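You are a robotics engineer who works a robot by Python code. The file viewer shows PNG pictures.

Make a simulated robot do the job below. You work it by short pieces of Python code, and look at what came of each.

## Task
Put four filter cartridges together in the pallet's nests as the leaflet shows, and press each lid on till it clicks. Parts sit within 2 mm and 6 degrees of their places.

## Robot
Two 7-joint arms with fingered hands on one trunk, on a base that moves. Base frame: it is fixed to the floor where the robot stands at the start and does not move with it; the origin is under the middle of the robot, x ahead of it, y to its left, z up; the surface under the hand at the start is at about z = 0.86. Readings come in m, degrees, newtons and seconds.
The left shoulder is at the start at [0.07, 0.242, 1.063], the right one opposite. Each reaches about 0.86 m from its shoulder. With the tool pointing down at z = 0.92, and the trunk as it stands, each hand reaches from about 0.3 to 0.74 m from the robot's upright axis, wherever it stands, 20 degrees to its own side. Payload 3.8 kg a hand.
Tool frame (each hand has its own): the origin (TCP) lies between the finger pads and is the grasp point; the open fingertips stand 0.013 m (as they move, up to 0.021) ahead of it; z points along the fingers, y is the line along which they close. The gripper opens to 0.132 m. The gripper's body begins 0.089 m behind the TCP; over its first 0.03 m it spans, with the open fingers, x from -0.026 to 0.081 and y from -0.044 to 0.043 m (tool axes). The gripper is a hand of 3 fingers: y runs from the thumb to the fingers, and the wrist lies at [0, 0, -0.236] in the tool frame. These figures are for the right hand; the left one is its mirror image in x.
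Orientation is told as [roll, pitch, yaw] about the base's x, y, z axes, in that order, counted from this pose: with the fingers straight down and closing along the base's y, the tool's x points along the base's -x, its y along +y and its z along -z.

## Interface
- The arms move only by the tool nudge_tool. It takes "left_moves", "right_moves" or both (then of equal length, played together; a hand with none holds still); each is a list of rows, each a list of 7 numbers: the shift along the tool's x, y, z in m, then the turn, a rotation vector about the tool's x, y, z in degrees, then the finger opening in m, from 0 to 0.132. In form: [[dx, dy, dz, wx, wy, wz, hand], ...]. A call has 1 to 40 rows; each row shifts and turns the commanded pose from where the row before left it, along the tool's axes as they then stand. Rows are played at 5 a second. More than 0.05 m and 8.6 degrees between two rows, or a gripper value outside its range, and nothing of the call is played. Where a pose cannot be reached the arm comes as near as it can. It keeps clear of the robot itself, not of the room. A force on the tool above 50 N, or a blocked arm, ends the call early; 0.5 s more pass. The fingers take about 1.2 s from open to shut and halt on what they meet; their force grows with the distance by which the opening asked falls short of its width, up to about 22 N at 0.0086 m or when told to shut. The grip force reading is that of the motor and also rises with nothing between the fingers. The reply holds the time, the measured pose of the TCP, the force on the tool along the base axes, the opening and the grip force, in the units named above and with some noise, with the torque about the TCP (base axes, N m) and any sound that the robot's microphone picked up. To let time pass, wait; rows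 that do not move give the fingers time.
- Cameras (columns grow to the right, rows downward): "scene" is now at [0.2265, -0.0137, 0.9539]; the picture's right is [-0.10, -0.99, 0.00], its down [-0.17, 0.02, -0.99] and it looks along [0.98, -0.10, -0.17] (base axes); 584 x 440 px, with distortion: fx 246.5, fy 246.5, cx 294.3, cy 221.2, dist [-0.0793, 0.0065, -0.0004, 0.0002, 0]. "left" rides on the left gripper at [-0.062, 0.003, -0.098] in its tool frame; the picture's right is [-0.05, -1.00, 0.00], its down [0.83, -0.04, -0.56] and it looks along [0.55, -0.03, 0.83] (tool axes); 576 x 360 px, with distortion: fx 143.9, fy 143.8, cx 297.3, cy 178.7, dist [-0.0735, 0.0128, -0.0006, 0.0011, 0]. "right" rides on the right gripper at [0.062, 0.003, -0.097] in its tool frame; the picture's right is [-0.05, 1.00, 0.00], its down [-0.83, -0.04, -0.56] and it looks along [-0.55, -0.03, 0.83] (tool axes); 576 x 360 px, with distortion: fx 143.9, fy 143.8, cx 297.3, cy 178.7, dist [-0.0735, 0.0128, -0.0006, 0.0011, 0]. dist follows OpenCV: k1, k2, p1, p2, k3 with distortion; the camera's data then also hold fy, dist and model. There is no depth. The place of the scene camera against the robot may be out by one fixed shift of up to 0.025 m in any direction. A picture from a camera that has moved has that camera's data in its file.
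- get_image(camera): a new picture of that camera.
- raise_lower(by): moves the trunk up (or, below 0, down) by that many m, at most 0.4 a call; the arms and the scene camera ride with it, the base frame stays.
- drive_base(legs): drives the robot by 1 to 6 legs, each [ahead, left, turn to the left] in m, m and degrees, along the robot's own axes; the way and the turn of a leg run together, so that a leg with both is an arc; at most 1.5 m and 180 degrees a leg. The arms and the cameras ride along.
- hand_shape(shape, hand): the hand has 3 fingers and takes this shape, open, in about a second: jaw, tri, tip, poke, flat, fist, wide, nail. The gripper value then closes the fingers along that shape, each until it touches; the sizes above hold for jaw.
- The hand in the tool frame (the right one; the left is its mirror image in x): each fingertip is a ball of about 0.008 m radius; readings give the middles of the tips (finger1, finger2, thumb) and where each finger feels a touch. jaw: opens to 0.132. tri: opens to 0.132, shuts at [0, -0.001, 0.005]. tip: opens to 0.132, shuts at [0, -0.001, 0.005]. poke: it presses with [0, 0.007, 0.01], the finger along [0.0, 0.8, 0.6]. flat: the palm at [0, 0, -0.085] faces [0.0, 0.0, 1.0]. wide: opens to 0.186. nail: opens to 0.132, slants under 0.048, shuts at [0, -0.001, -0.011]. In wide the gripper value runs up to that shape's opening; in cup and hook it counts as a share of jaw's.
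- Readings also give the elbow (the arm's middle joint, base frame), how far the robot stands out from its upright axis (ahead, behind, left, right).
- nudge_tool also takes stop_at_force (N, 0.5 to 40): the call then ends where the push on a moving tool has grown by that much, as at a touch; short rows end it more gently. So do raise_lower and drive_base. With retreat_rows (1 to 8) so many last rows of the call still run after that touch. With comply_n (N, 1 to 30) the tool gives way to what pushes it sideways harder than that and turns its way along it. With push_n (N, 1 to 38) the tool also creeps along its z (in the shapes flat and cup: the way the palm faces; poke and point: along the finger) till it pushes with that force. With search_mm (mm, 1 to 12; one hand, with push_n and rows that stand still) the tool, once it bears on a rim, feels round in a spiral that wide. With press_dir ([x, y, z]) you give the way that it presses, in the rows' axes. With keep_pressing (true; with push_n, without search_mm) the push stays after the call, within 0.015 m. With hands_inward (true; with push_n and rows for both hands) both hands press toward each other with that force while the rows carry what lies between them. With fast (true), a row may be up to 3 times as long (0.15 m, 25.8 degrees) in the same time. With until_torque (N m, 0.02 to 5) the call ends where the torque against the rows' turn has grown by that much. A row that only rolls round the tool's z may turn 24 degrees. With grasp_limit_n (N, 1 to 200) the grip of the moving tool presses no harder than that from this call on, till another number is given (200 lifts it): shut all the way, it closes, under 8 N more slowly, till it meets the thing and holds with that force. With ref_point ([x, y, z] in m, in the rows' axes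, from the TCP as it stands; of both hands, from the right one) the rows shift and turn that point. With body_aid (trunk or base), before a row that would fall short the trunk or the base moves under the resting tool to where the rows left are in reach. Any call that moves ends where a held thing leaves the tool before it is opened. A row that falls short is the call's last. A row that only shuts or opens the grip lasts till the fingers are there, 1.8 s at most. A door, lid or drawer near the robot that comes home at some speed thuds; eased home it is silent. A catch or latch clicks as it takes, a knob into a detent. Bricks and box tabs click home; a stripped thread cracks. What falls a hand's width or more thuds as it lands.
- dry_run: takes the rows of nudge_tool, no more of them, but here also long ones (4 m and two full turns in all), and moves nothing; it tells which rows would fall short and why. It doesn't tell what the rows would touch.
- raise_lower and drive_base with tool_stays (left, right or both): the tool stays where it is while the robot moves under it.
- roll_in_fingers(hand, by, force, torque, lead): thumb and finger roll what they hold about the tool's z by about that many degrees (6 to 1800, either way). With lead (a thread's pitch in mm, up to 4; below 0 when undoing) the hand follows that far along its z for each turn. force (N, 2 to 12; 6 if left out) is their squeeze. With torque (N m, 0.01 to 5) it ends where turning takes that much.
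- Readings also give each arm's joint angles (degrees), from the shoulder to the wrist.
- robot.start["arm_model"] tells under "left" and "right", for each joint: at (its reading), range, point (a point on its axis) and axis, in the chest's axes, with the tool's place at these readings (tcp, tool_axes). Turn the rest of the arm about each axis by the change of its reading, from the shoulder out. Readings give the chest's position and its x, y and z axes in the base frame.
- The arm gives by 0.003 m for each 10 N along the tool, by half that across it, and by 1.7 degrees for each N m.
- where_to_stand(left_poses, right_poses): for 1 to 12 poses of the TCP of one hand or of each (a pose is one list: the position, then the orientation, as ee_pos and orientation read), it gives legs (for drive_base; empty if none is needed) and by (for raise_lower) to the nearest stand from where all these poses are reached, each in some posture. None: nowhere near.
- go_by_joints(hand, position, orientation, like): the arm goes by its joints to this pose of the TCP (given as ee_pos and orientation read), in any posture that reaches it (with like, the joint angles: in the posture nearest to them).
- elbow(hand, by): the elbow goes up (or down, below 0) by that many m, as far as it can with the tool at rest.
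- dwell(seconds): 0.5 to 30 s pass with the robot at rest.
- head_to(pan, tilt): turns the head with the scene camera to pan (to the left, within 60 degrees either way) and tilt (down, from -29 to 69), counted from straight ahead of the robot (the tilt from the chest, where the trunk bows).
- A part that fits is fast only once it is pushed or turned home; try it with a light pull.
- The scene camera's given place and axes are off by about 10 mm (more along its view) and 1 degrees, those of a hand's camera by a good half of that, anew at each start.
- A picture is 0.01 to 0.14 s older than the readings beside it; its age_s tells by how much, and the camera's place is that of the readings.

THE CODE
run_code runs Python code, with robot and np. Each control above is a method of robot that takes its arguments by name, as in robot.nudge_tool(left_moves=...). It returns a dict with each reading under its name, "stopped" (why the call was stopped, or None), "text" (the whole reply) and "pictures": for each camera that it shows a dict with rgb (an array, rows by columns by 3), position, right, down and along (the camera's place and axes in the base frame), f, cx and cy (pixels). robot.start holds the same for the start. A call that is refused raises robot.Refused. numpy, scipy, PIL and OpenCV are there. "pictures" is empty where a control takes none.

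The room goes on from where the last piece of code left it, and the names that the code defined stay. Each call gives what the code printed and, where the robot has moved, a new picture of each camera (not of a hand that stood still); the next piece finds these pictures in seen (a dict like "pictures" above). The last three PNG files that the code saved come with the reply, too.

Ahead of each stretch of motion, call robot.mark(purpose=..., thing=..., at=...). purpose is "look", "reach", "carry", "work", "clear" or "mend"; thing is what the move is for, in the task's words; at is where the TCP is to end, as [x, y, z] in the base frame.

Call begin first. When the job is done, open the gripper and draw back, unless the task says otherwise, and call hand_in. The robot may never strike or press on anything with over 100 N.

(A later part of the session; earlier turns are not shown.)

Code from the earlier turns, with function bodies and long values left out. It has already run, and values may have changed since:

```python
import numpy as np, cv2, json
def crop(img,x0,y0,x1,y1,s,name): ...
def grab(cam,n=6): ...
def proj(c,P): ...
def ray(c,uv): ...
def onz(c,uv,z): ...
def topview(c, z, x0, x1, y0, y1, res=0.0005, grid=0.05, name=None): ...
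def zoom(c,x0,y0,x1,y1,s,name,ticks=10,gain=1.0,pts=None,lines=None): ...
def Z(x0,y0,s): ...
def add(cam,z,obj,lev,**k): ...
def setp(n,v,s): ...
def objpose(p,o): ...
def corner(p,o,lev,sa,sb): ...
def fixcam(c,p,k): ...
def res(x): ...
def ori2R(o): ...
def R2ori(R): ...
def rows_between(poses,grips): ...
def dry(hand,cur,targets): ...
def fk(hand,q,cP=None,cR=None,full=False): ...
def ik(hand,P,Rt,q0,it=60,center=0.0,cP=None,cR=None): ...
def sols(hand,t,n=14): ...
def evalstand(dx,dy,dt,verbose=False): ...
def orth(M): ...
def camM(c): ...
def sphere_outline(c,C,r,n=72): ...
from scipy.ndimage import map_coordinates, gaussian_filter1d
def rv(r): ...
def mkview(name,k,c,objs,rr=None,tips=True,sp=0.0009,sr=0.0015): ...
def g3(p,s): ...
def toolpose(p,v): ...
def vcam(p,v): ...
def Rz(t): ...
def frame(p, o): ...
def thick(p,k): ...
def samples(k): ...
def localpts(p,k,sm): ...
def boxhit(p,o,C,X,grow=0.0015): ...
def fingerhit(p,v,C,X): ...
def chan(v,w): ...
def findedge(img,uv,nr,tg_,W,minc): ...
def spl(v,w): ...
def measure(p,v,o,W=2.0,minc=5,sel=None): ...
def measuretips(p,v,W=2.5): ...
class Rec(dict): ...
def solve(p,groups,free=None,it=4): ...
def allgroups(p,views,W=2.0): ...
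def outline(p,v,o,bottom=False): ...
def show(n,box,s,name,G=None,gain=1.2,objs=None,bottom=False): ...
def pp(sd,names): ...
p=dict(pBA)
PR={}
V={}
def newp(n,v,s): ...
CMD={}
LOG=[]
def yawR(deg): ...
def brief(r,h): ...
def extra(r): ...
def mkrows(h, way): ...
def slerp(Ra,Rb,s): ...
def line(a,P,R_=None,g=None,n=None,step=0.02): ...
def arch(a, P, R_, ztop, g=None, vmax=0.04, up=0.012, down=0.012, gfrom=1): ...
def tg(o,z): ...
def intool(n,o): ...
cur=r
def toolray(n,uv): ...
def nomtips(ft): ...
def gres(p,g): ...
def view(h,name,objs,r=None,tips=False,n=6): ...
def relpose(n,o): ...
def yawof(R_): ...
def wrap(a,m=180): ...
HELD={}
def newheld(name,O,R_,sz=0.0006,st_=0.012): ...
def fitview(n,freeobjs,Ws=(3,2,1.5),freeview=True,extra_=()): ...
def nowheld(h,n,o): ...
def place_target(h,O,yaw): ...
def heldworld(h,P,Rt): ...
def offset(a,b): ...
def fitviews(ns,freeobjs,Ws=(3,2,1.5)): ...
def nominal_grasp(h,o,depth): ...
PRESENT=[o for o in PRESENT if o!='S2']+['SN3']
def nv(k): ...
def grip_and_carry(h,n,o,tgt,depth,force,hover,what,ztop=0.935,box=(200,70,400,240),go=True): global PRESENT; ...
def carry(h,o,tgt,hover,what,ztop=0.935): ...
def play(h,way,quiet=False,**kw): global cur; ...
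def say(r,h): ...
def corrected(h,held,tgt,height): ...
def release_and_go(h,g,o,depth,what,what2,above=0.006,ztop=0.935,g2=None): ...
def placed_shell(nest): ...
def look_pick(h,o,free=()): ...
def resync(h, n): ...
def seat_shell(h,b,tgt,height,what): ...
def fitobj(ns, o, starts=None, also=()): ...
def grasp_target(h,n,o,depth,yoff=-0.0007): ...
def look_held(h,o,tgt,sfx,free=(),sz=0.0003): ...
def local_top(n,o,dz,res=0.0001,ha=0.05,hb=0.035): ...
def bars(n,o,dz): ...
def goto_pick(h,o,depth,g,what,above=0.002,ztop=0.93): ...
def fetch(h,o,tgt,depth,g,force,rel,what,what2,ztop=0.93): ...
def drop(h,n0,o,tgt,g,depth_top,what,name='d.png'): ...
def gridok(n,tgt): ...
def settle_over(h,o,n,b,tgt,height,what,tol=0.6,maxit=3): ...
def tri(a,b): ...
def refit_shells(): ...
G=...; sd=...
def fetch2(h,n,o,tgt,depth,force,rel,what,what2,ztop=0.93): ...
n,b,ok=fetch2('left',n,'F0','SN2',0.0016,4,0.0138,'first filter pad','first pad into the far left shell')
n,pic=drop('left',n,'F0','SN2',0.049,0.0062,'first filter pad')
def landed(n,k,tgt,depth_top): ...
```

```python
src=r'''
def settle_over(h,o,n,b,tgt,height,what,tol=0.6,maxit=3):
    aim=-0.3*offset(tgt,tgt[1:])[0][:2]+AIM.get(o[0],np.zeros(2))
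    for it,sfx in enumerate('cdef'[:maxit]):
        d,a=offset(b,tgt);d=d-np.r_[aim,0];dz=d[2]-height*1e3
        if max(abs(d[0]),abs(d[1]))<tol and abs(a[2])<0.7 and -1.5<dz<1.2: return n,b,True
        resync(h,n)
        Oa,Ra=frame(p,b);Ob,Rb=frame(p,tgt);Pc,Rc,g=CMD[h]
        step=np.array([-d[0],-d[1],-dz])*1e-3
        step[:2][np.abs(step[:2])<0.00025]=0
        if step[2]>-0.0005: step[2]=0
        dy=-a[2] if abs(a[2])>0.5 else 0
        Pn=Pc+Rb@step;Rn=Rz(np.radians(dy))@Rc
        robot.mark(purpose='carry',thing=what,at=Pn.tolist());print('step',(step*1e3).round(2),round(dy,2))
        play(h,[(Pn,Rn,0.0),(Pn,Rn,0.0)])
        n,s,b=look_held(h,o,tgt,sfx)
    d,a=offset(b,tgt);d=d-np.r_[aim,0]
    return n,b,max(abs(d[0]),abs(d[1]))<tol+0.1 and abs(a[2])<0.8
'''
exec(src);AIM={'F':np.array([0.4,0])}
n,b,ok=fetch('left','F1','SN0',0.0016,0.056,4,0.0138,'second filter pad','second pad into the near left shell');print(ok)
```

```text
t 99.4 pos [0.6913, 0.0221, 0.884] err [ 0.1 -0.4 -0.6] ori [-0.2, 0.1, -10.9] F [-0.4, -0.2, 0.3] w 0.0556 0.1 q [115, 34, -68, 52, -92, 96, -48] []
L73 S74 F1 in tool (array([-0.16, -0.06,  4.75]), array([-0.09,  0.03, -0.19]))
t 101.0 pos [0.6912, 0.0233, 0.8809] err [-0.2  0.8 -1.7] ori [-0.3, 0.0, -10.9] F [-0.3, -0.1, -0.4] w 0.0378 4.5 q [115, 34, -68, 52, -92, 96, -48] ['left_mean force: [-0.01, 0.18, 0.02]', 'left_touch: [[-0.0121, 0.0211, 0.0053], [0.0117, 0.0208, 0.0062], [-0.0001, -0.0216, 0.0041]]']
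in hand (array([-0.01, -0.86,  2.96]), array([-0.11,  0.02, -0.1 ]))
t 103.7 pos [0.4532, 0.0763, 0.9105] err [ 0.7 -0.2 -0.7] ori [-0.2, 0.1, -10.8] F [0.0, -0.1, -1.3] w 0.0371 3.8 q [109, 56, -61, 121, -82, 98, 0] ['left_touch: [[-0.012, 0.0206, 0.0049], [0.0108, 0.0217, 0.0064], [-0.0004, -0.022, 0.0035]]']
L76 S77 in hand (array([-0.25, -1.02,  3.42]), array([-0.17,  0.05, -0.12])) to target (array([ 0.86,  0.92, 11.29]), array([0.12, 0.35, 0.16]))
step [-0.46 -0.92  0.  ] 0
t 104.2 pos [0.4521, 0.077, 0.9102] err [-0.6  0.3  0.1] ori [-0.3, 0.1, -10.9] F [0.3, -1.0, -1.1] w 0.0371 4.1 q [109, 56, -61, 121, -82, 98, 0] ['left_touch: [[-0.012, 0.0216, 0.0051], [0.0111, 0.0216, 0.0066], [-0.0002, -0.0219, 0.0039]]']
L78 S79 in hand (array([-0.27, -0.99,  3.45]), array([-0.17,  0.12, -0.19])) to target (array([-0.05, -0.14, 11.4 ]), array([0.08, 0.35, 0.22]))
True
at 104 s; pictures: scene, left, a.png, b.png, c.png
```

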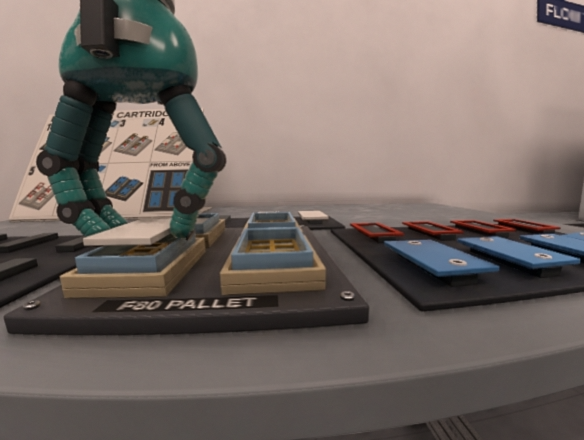

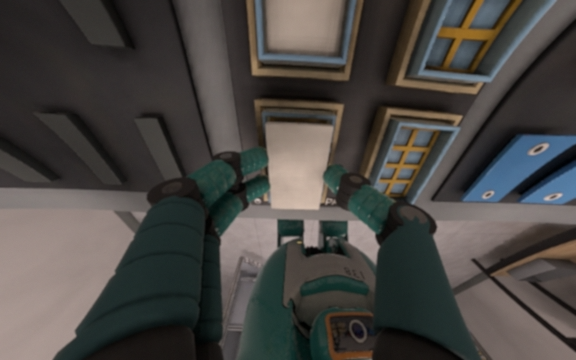

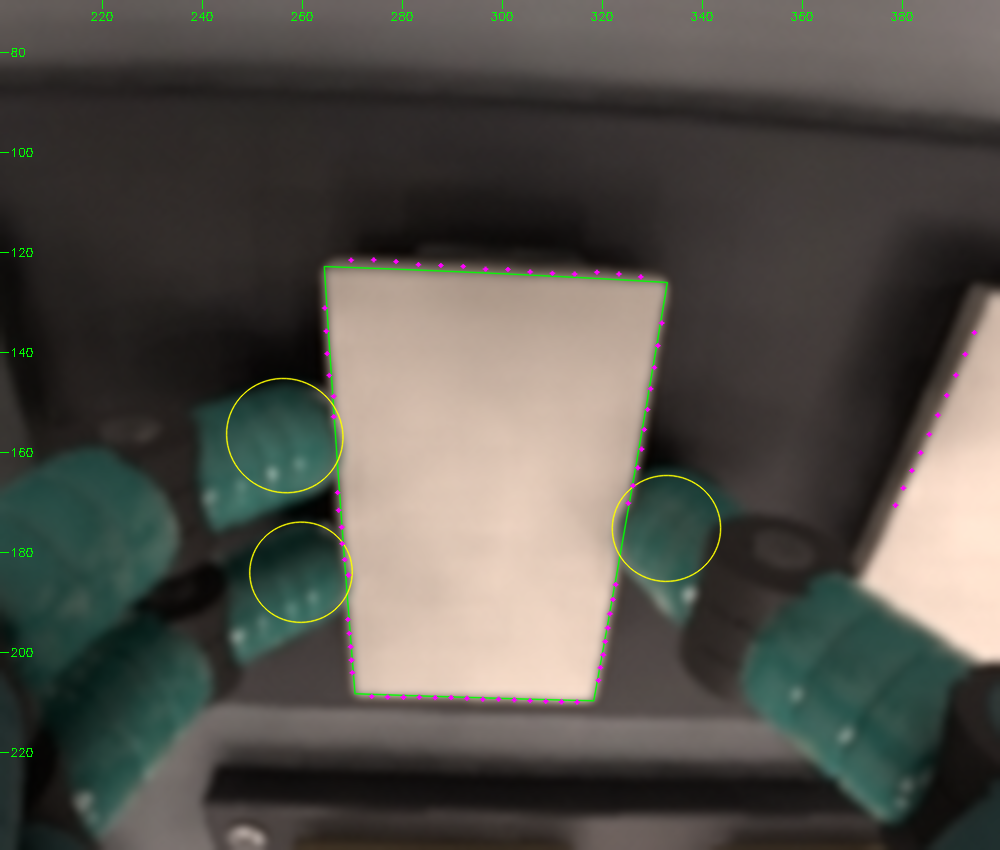

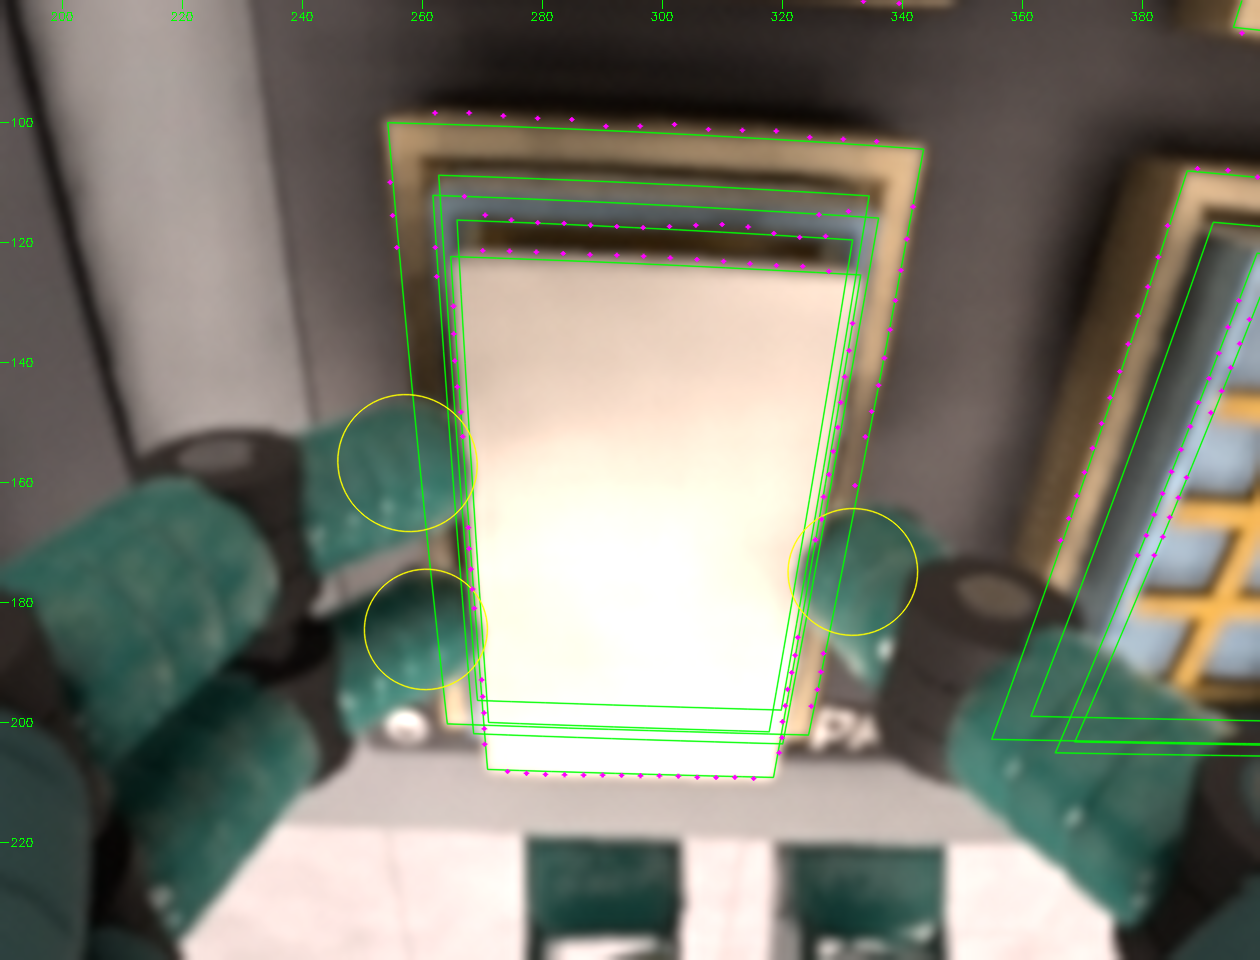

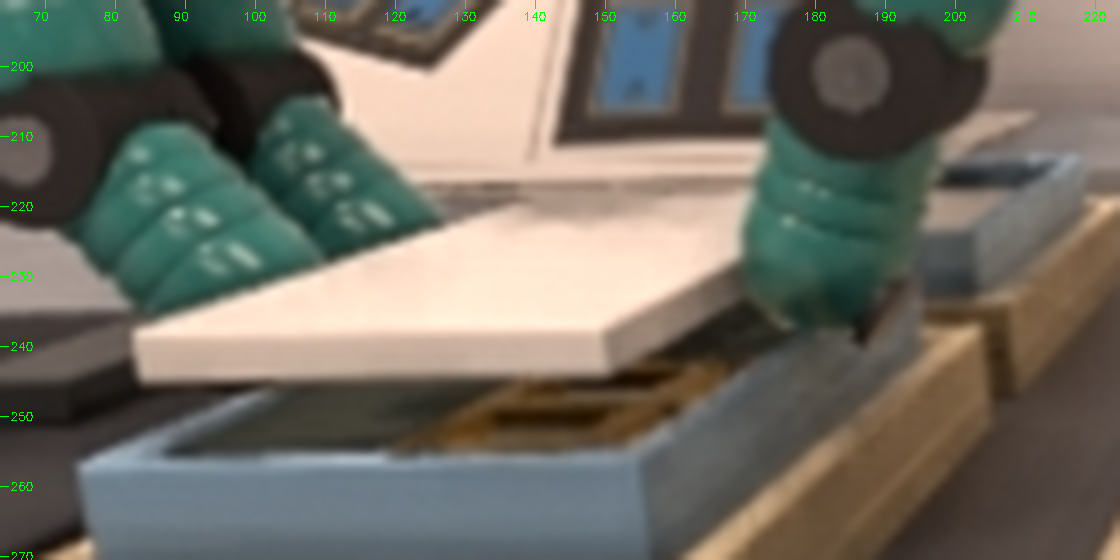

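```python
n,pic=drop('left',n,'F1','SN0',0.049,0.0062,'second filter pad');print(landed(n,'F','SN0',0.0062))
Ps=[l['right_ee_pos'] for l in LOG[-20:]];Os=[l['right_orientation'] for l in LOG[-20:]];print(np.mean(Ps,0),np.mean(Os,0),cur['right_joint angles'])
CMD['right']=(np.mean(Ps,0),yawR(np.mean(Os,0)[2]),0.132)
Pg,Rg=nominal_grasp('right','F2',0.0016);A=CMD['right'][0];B=Pg+[0,0,0.045]
y0=np.mean(Os,0)[2];y1=R2ori(Rg)[2]-360;N=23
wayR=[]
for i in range(1,N+1):
    s=i/N;e=0.5-0.5*np.cos(np.pi*s);e=0.6*e+0.4*s
    wayR.append((A+(B-A)*e+np.array([0,-0.06,0])*np.sin(np.pi*e),yawR(y0+(y1-y0)*s),0.132+(0.056-0.132)*min(1,s*1.6)))
wayR.append(wayR[-1])
wayL=arch(CMD['left'],[0.53,0.36,0.97],CMD['left'][1],0.97,up=0.015,down=0);wayL+=[wayL[-1]]*(len(wayR)-len(wayL))
print(robot.dry_run(left_moves=mkrows('left',wayL),right_moves=mkrows('right',wayR))['text'])
```

```text
t 105.2 pos [0.4521, 0.077, 0.9103] err [-0.1  0.4  0.1] ori [-0.3, 0.1, -10.9] F [0.2, 0.5, 0.0] w 0.0473 0.0 q [109, 56, -61, 121, -82, 98, 0] ['left_mean force: [0.04, 0.07, -0.02]']
L80 shell to nest (array([0.34, 0.16, 9.39]), array([ 0.  ,  0.  , -0.06]))
FN0 landed [-0.99 -0.32 -6.24] [ 0.   0.  -0.6] to nest [-0.65 -0.15] edge rms 0.32 58
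True
[ 0.334065 -0.013105  1.10251 ] [  0.1  -0.1 -10.3] [130.1, 40.7, -42.5, 113.2, -56.5, 115.0, -155.7]
every row is in reach
left fingertips at the last pose, as now bent (base frame): [[0.546, 0.389, 0.966], [0.523, 0.394, 0.965], [0.522, 0.326, 0.966]]
right fingertips at the last pose, as now bent (base frame): [[0.669, -0.134, 0.923], [0.646, -0.128, 0.923], [0.693, 0.014, 0.924]]
at 105 s; pictures: scene, left, d.png
```

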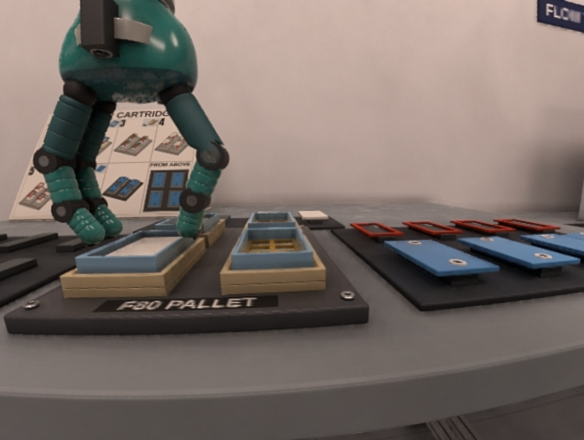

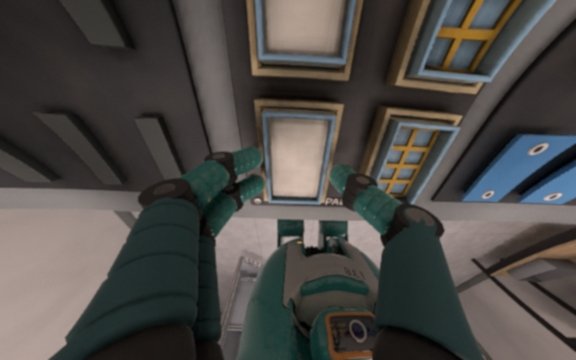

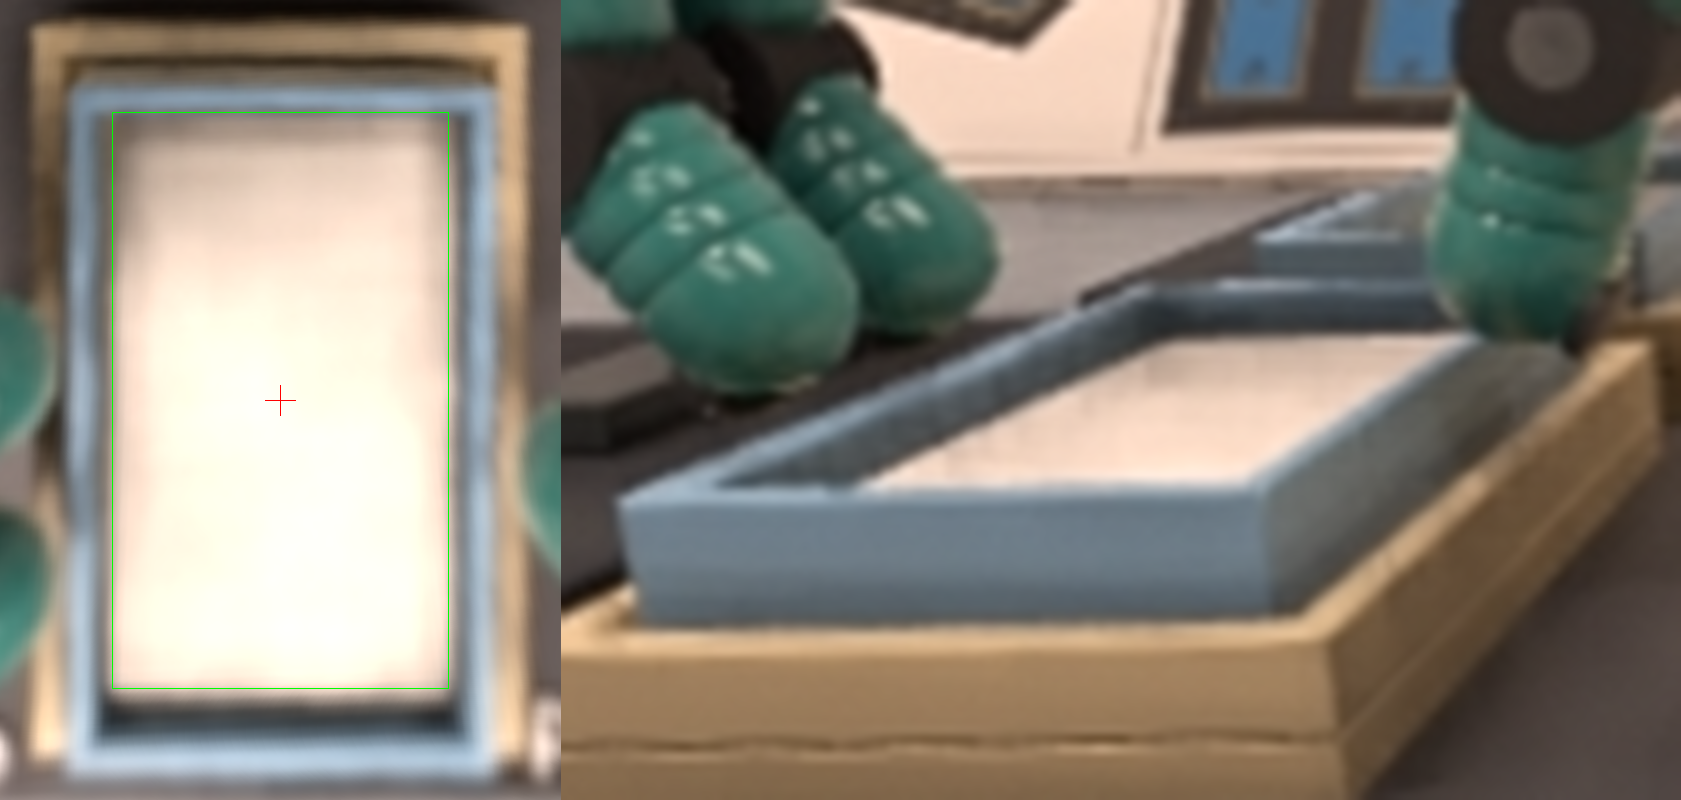

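```python
robot.mark(purpose='reach',thing='third filter pad (right hand), while the left hand draws back',at=Pg.tolist())
r=robot.nudge_tool(left_moves=mkrows('left',wayL),right_moves=mkrows('right',wayR));cur=r;LOG.append({k:v for k,v in r.items() if k!='pictures'})
CMD['left']=wayL[-1];CMD['right']=wayR[-1];print(r['stopped']);say(r,'left');say(r,'right')
n=nv('R');view('right',n,PRESENT,tips=True);nR=[n]
def calibR(extra_free=()):
    ns=['R0','R1']+nR
    fr=lambda s:s[:2] in('cR','bR') or (s[0]=='v' and s[1:-2] in ns) or s[:-1] in extra_free or s in extra_free
    for W in(3,2,1.5):
        G=allgroups(p,ns,W);sd=solve(p,G,free=fr,it=3)
    pp(sd,[k for k in sorted(sd) if k[0] in 'cb' or k.startswith('v'+nR[-1]) or k[0] in 'FKL']);return G
G=calibR(['F2','F3']);print(intool(n,'F2'))
show(n,(60,60,500,300),3.3,'a.png',G)
```

```text
None
t 110.2 pos [0.5264, 0.3615, 0.9718] err [-3.6  1.5  1.8] ori [0.1, 0.1, -10.9] F [0.0, -1.0, 1.3] w 0.0478 0.0 q [99, 103, -55, 113, -71, 98, -53] []
t 110.2 pos [0.6755, -0.0584, 0.9271] err [-0.8  1.1 -0.5] ori [0.0, -0.3, 166.0] F [-0.6, -0.9, -0.3] w 0.0552 0.0 q [128, 23, -86, 35, -75, 94, -47] []
F2t -13.63(0.18); F2x 676.77(0.19); F2y -59.22(0.16); F3t -10.68(0.34); F3x 661.45(0.22); F3y -135.57(0.18); bRF 0.30(0.03); bRG 0.50(0.06); bRK 0.19(0.03); bRL 0.33(0.03); bRN 0.10(0.03); bRS -0.10(0.04); cRf 6.39(1.29); cRp0 -2.39(0.29); cRp1 -6.27(0.32); cRp2 -11.58(0.49); cRr0 -0.48(0.09); cRr1 0.15(0.06); cRr2 0.40(0.05); cRu -0.15(0.16); cRv -0.44(0.24); vR81p0 -0.66(0.33); vR81p1 -1.78(0.26); vR81p2 0.25(0.31); vR81r0 -0.14(0.05); vR81r1 -0.14(0.06); vR81r2 0.09(0.05)
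(array([ 1.04, -1.94, 48.22]), array([ 0.13,  0.08, -0.26]))
at 110 s; pictures: scene, right, left, a.png
```

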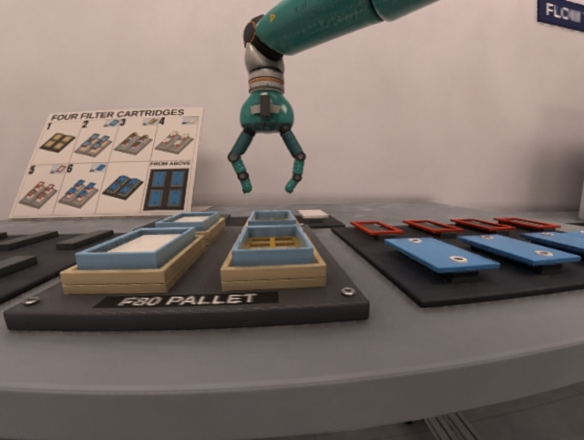

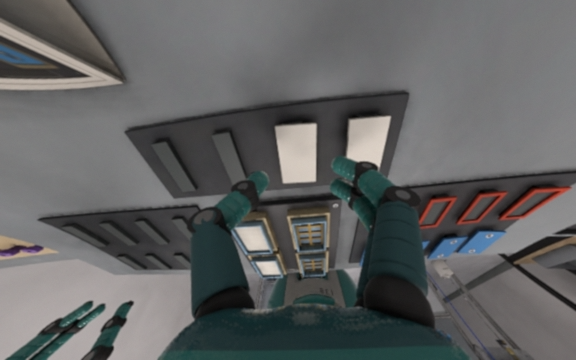

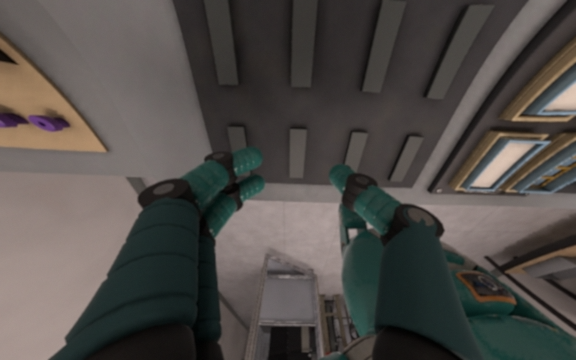

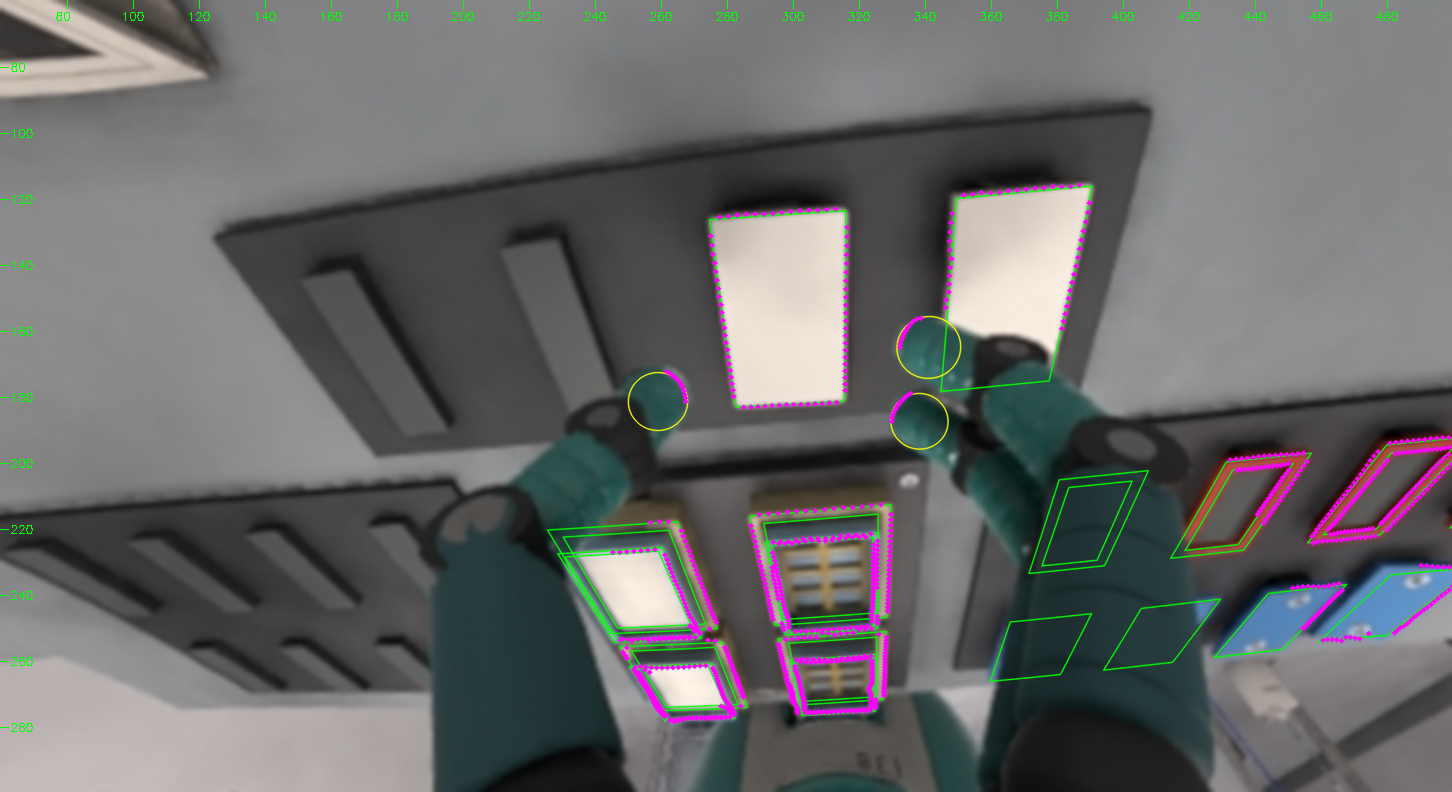

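```python
resync('right',n)
Pg,Rg=grasp_target('right',n,'F2',0.0016)
robot.mark(purpose='reach',thing='third filter pad',at=Pg.tolist())
way=line(CMD['right'],Pg+[0,0,0.003],Rg,n=3);way.append(way[-1])
r=play('right',way)
n=nv('R');view('right',n,PRESENT,tips=True);nR.append(n)
G=calibR(['F2','F3']);print(intool(n,'F2'))
show(n,(190,90,420,290),5,'a.png',G)
S=grab('scene',4);zoom(S,220,170,340,240,10,'b.png',gain=1.3)
```

```text
t 111.1 pos [0.6755, -0.0587, 0.8855] err [-0.1  0.9 -0.1] ori [-0.1, -0.2, 166.2] F [-0.1, -0.5, -0.3] w 0.0552 0.0 q [124, 23, -86, 38, -76, 89, -45] []
F2t -13.61(0.12); F2x 676.78(0.15); F2y -59.21(0.12); F3t -10.96(0.26); F3x 661.40(0.18); F3y -135.58(0.14); bRF 0.26(0.02); bRG 0.49(0.06); bRK 0.22(0.02); bRL 0.34(0.02); bRN 0.11(0.02); bRS -0.08(0.04); cRf 6.72(1.12); cRp0 -2.42(0.25); cRp1 -6.23(0.28); cRp2 -11.67(0.41); cRr0 -0.38(0.08); cRr1 0.15(0.05); cRr2 0.41(0.04); cRu -0.27(0.14); cRv -0.61(0.23); vR82p0 0.34(0.28); vR82p1 -1.37(0.21); vR82p2 -0.35(0.26); vR82r0 -0.07(0.05); vR82r1 -0.09(0.05); vR82r2 0.01(0.05)
(array([ 0.66, -1.06,  5.61]), array([-0.01,  0.04, -0.17]))
at 111 s; pictures: scene, right, a.png, b.png
```

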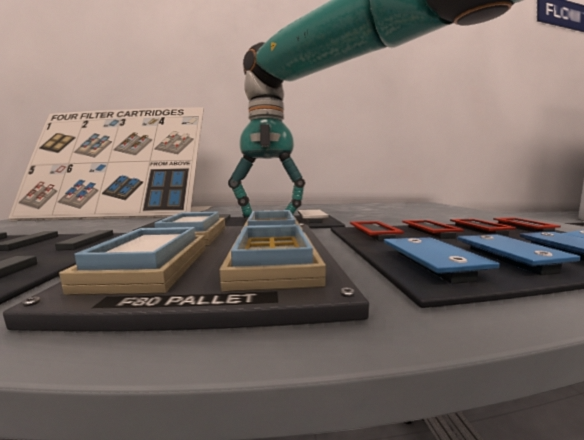

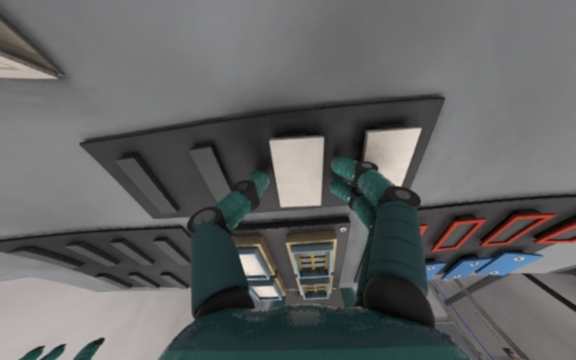

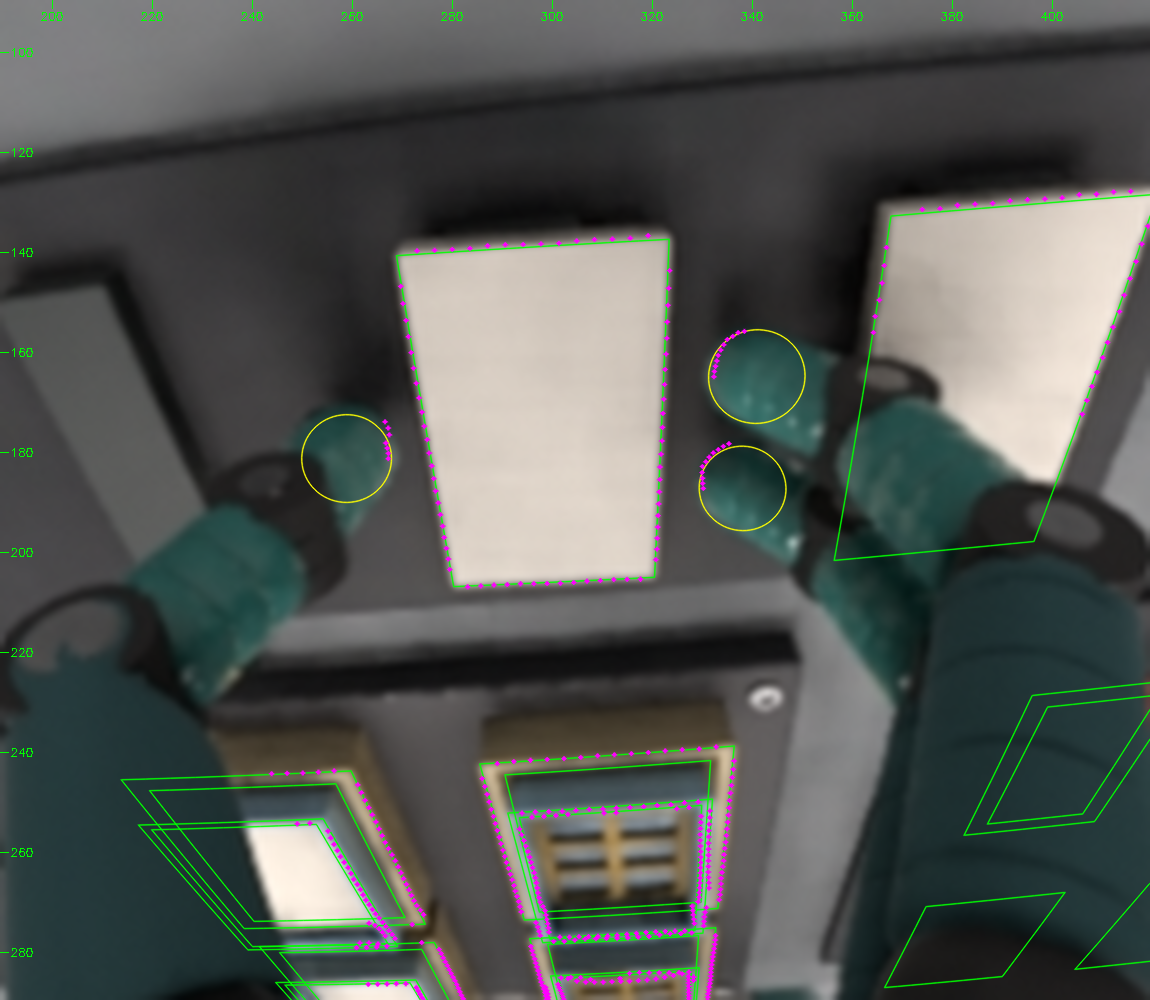

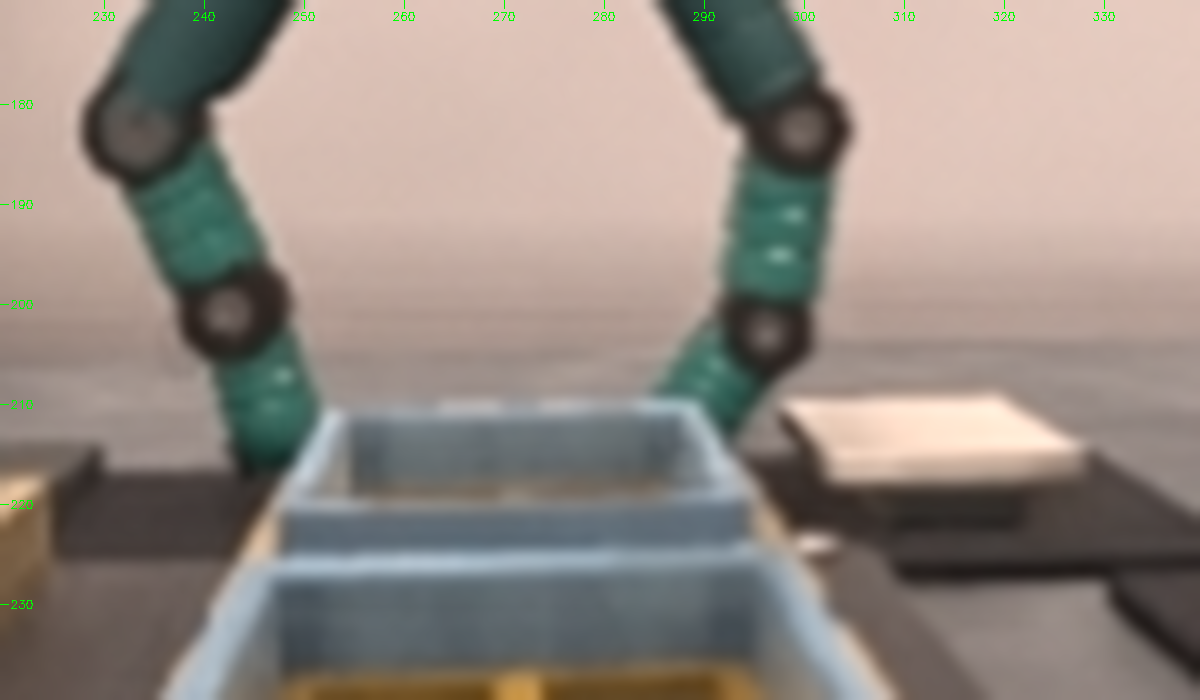

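```python
resync('right',n)
n,b,ok=fetch2('right',n,'F2','SN3',0.0016,4,0.0138,'third filter pad','third pad into the far right shell');print(ok)
```

```text
t 112.8 pos [0.6749, -0.0582, 0.8829] err [-1.   1.9  0.3] ori [0.0, -0.2, 166.4] F [0.3, -0.1, -0.2] w 0.0394 4.3 q [124, 23, -87, 38, -76, 89, -45] ['right_mean force: [0.07, -0.33, 0.07]', 'right_touch: [[0.0119, 0.0224, 0.0044], [-0.0115, 0.0221, 0.0054], [0.0003, -0.0214, 0.0034]]']
in hand (array([ 0.44, -0.24,  3.02]), array([ 0.39,  0.69, -0.14]))
t 114.9 pos [0.5378, -0.0354, 0.9117] err [-1.9  3.6  0.5] ori [0.1, -0.2, 169.1] F [0.4, 0.2, 0.6] w 0.0389 4.1 q [129, 43, -88, 90, -73, 84, -17] ['right_touch: [[0.0123, 0.0212, 0.0052], [-0.0114, 0.0209, 0.0045], [-0.0001, -0.022, 0.0043]]']
R84 S85 in hand (array([ 0.59, -0.45,  3.37]), array([ 0.39,  0.91, -0.03])) to target (array([-2.49,  0.08, 12.24]), array([ 0.32, -0.8 , -0.14]))
step [ 3.04  0.   -1.46] 0
t 115.6 pos [0.5413, -0.0371, 0.9087] err [ 1.2  2.1 -0.8] ori [0.1, -0.2, 169.1] F [-0.1, 0.3, -0.8] w 0.0389 3.6 q [129, 43, -88, 89, -74, 84, -17] ['right_touch: [[0.0122, 0.0215, 0.0055], [-0.0122, 0.021, 0.0051], [0.0005, -0.0221, 0.004]]']
R86 S87 in hand (array([ 0.16, -0.43,  3.29]), array([ 0.43,  0.69, -0.1 ])) to target (array([ 0.68,  0.81, 10.55]), array([ 0.38, -0.58, -0.04]))
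step [ 0.   -0.86  0.  ] 0
t 116.1 pos [0.5407, -0.0379, 0.9094] err [0.1 1.6 0.2] ori [0.1, -0.2, 169.1] F [-0.8, 0.4, -0.6] w 0.0389 4.1 q [129, 43, -88, 89, -74, 84, -17] ['right_touch: [[0.0117, 0.0208, 0.0051], [-0.0118, 0.0212, 0.0049], [0.0004, -0.021, 0.0039]]']
R88 S89 in hand (array([ 0.28, -0.48,  3.14]), array([ 0.45,  0.68, -0.02])) to target (array([ 0.74, -0.08, 10.82]), array([ 0.41, -0.63, -0.09]))
True
at 116 s; pictures: scene, right, a.png, b.png, c.png
```

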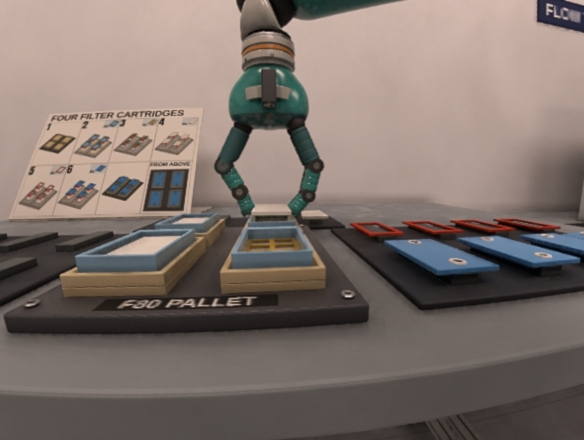

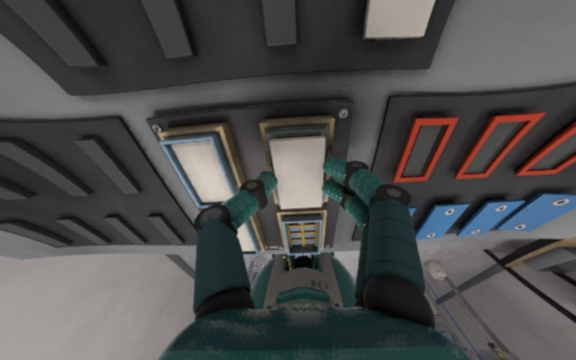

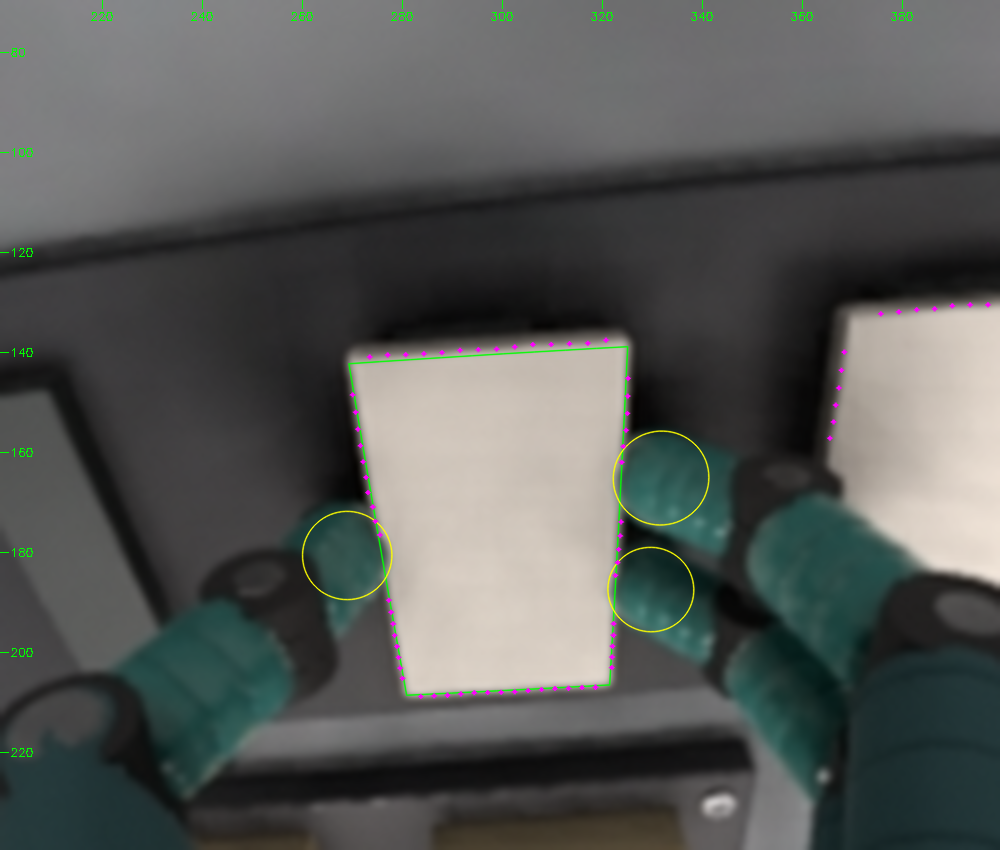

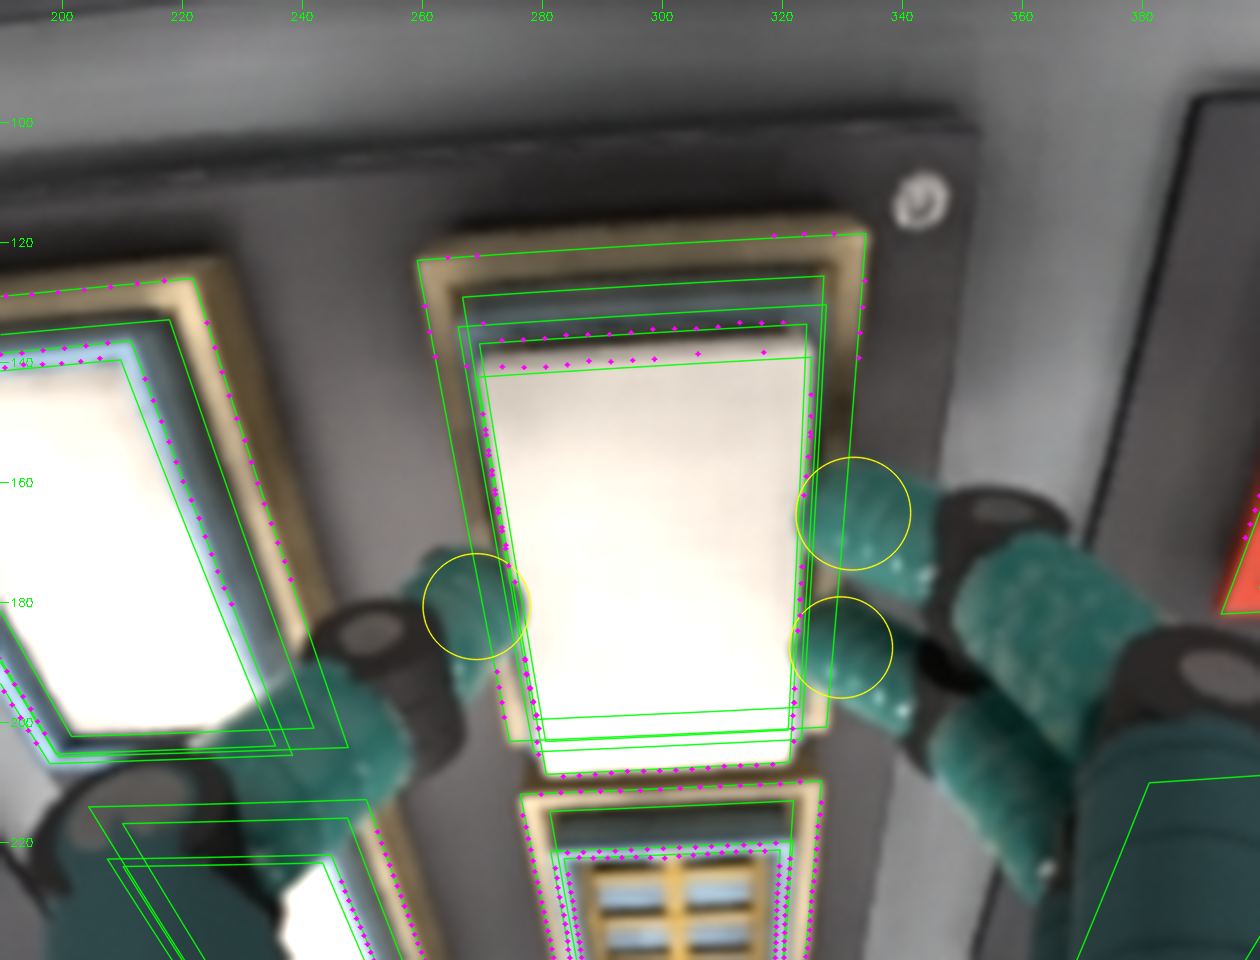

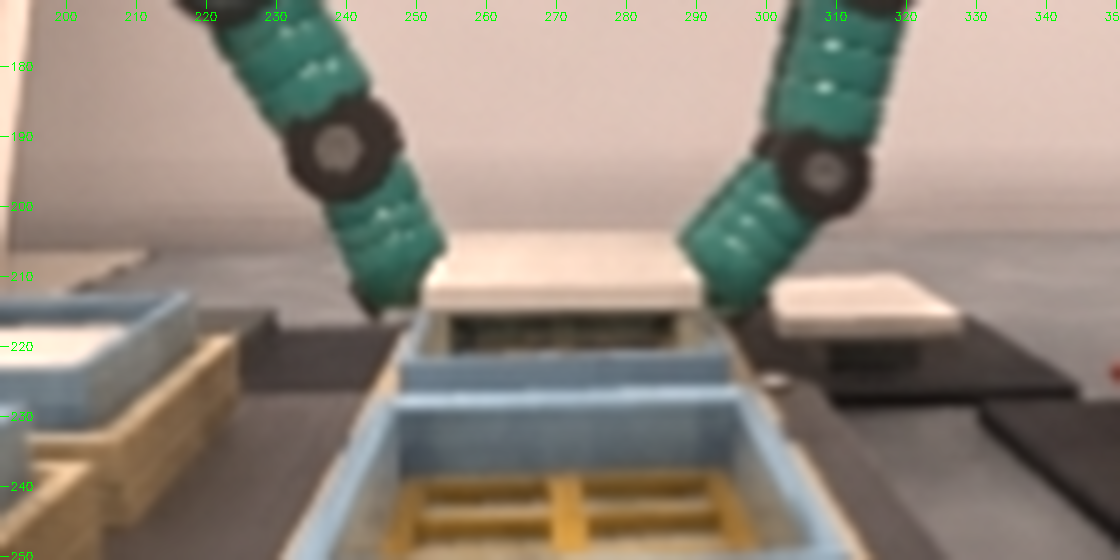

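```python
def endgap(n,b,tgt,th):
    d=offset(b,tgt)[0]
    out=[]
    for dz in(0,d[2]*1e-3-th,d[2]*1e-3):
        im,a,bb=local_top(n,tgt,dz);prof=im[:,np.abs(bb)<0.012].mean(1)@np.array([.33,.34,.33]);g=np.gradient(gaussian_filter1d(prof,2),a*1e3)
        pk=[(round(a[i]*1e3,2),round(g[i])) for i in range(1,len(a)-1) if abs(g[i])>8 and abs(g[i])>abs(g[i-1]) and abs(g[i])>=abs(g[i+1]) and 0.03<abs(a[i])<0.042]
        print('plane',round(dz*1e3,1),pk)
endgap(n,b,'SN3',0.005)
endgap('L78','F1c','SN0',0.005);endgap('L70','F0c','SN2',0.005)
```

```text
plane 0.0 [(np.float64(41.9), -13), (np.float64(39.8), 12), (np.float64(37.6), 13), (np.float64(35.8), -48), (np.float64(33.8), -20)]
plane 5.8 [(np.float64(41.5), 12), (np.float64(39.4), 13), (np.float64(37.7), -51), (np.float64(35.8), -21), (np.float64(-40.2), 43)]
plane 10.8 [(np.float64(41.0), 14), (np.float64(39.4), -53), (np.float64(37.6), -21), (np.float64(-35.0), 45), (np.float64(-39.6), -26)]
plane 0.0 [(np.float64(37.2), 18), (np.float64(33.9), -53)]
plane 6.3 [(np.float64(38.4), 19), (np.float64(35.3), -56)]
plane 11.3 [(np.float64(39.3), 20), (np.float64(36.3), -58), (np.float64(-37.0), 26)]
plane 0.0 [(np.float64(42.0), -21), (np.float64(37.1), 17), (np.float64(34.3), -56)]
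plane 6.3 [(np.float64(38.2), 18), (np.float64(35.6), -60), (np.float64(-40.9), 47)]
plane 11.3 [(np.float64(39.0), 19), (np.float64(36.6), -63), (np.float64(-35.9), 49), (np.float64(-40.5), -22)]
at 116 s; pictures: none, as the robot has not moved
```

```python
def edgepos(n,o,dz,w,lo,hi,sign,axis=0,band=(-0.012,0.012)):
    im,a,bb=local_top(n,o,dz);Y=im@np.array(w,np.float32)
    if axis==0: prof=Y[:,(bb>band[0])&(bb<band[1])].mean(1);x=a*1e3
    else: prof=Y[(a>band[0])&(a<band[1])].mean(0);x=bb*1e3
    g=sign*np.gradient(gaussian_filter1d(prof,2),x);m=(x>lo)&(x<hi);return float(x[m][np.argmax(g[m])])
def padx(n,b,tgt):
    d=offset(b,tgt)[0];w=(0.8,0.2,0)
    f=edgepos(n,tgt,d[2]*1e-3-0.005,w,d[0]+33,d[0]+39.5,-1);k=edgepos(n,tgt,d[2]*1e-3,w,d[0]-38,d[0]-33.5,1)
    print('pad ends',round(f,2),round(k,2),'middle',round((f+k)/2,2));return (f+k)/2
def step(h,n,o,tgt,da,db,dz,sfx,what,dy=0):
    resync(h,n);Pc,Rc,g=CMD[h];Pn=Pc+frame(p,tgt)[1]@np.array([da,db,dz])*1e-3;Rn=Rz(np.radians(dy))@Rc
    robot.mark(purpose='carry',thing=what,at=Pn.tolist());play(h,[(Pn,Rn,0.0),(Pn,Rn,0.0)])
    return look_held(h,o,tgt,sfx)
x=padx(n,b,'SN3')
n,s,b=step('right',n,'F2','SN3',-(x-0.15),0,0,'f','third pad into the far right shell');x=padx(n,b,'SN3')
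```

```text
pad ends 37.7 -35.0 middle 1.35
t 116.6 pos [0.5407, -0.0379, 0.909] err [ 1.3  1.4 -0.4] ori [0.1, -0.2, 169.1] F [0.2, 0.9, 0.0] w 0.0389 4.3 q [129, 43, -88, 90, -74, 84, -17] ['right_touch: [[0.0122, 0.0213, 0.0046], [-0.0123, 0.021, 0.0052], [-0.0001, -0.0211, 0.0034]]']
R90 S91 in hand (array([ 0.39, -0.48,  3.09]), array([ 0.45,  0.62, -0.01])) to target (array([-0.17, -0.  , 10.59]), array([ 0.4 , -0.54, -0.11]))
pad ends 36.8 -36.1 middle 0.35
at 117 s; pictures: scene, b.png, c.png
```

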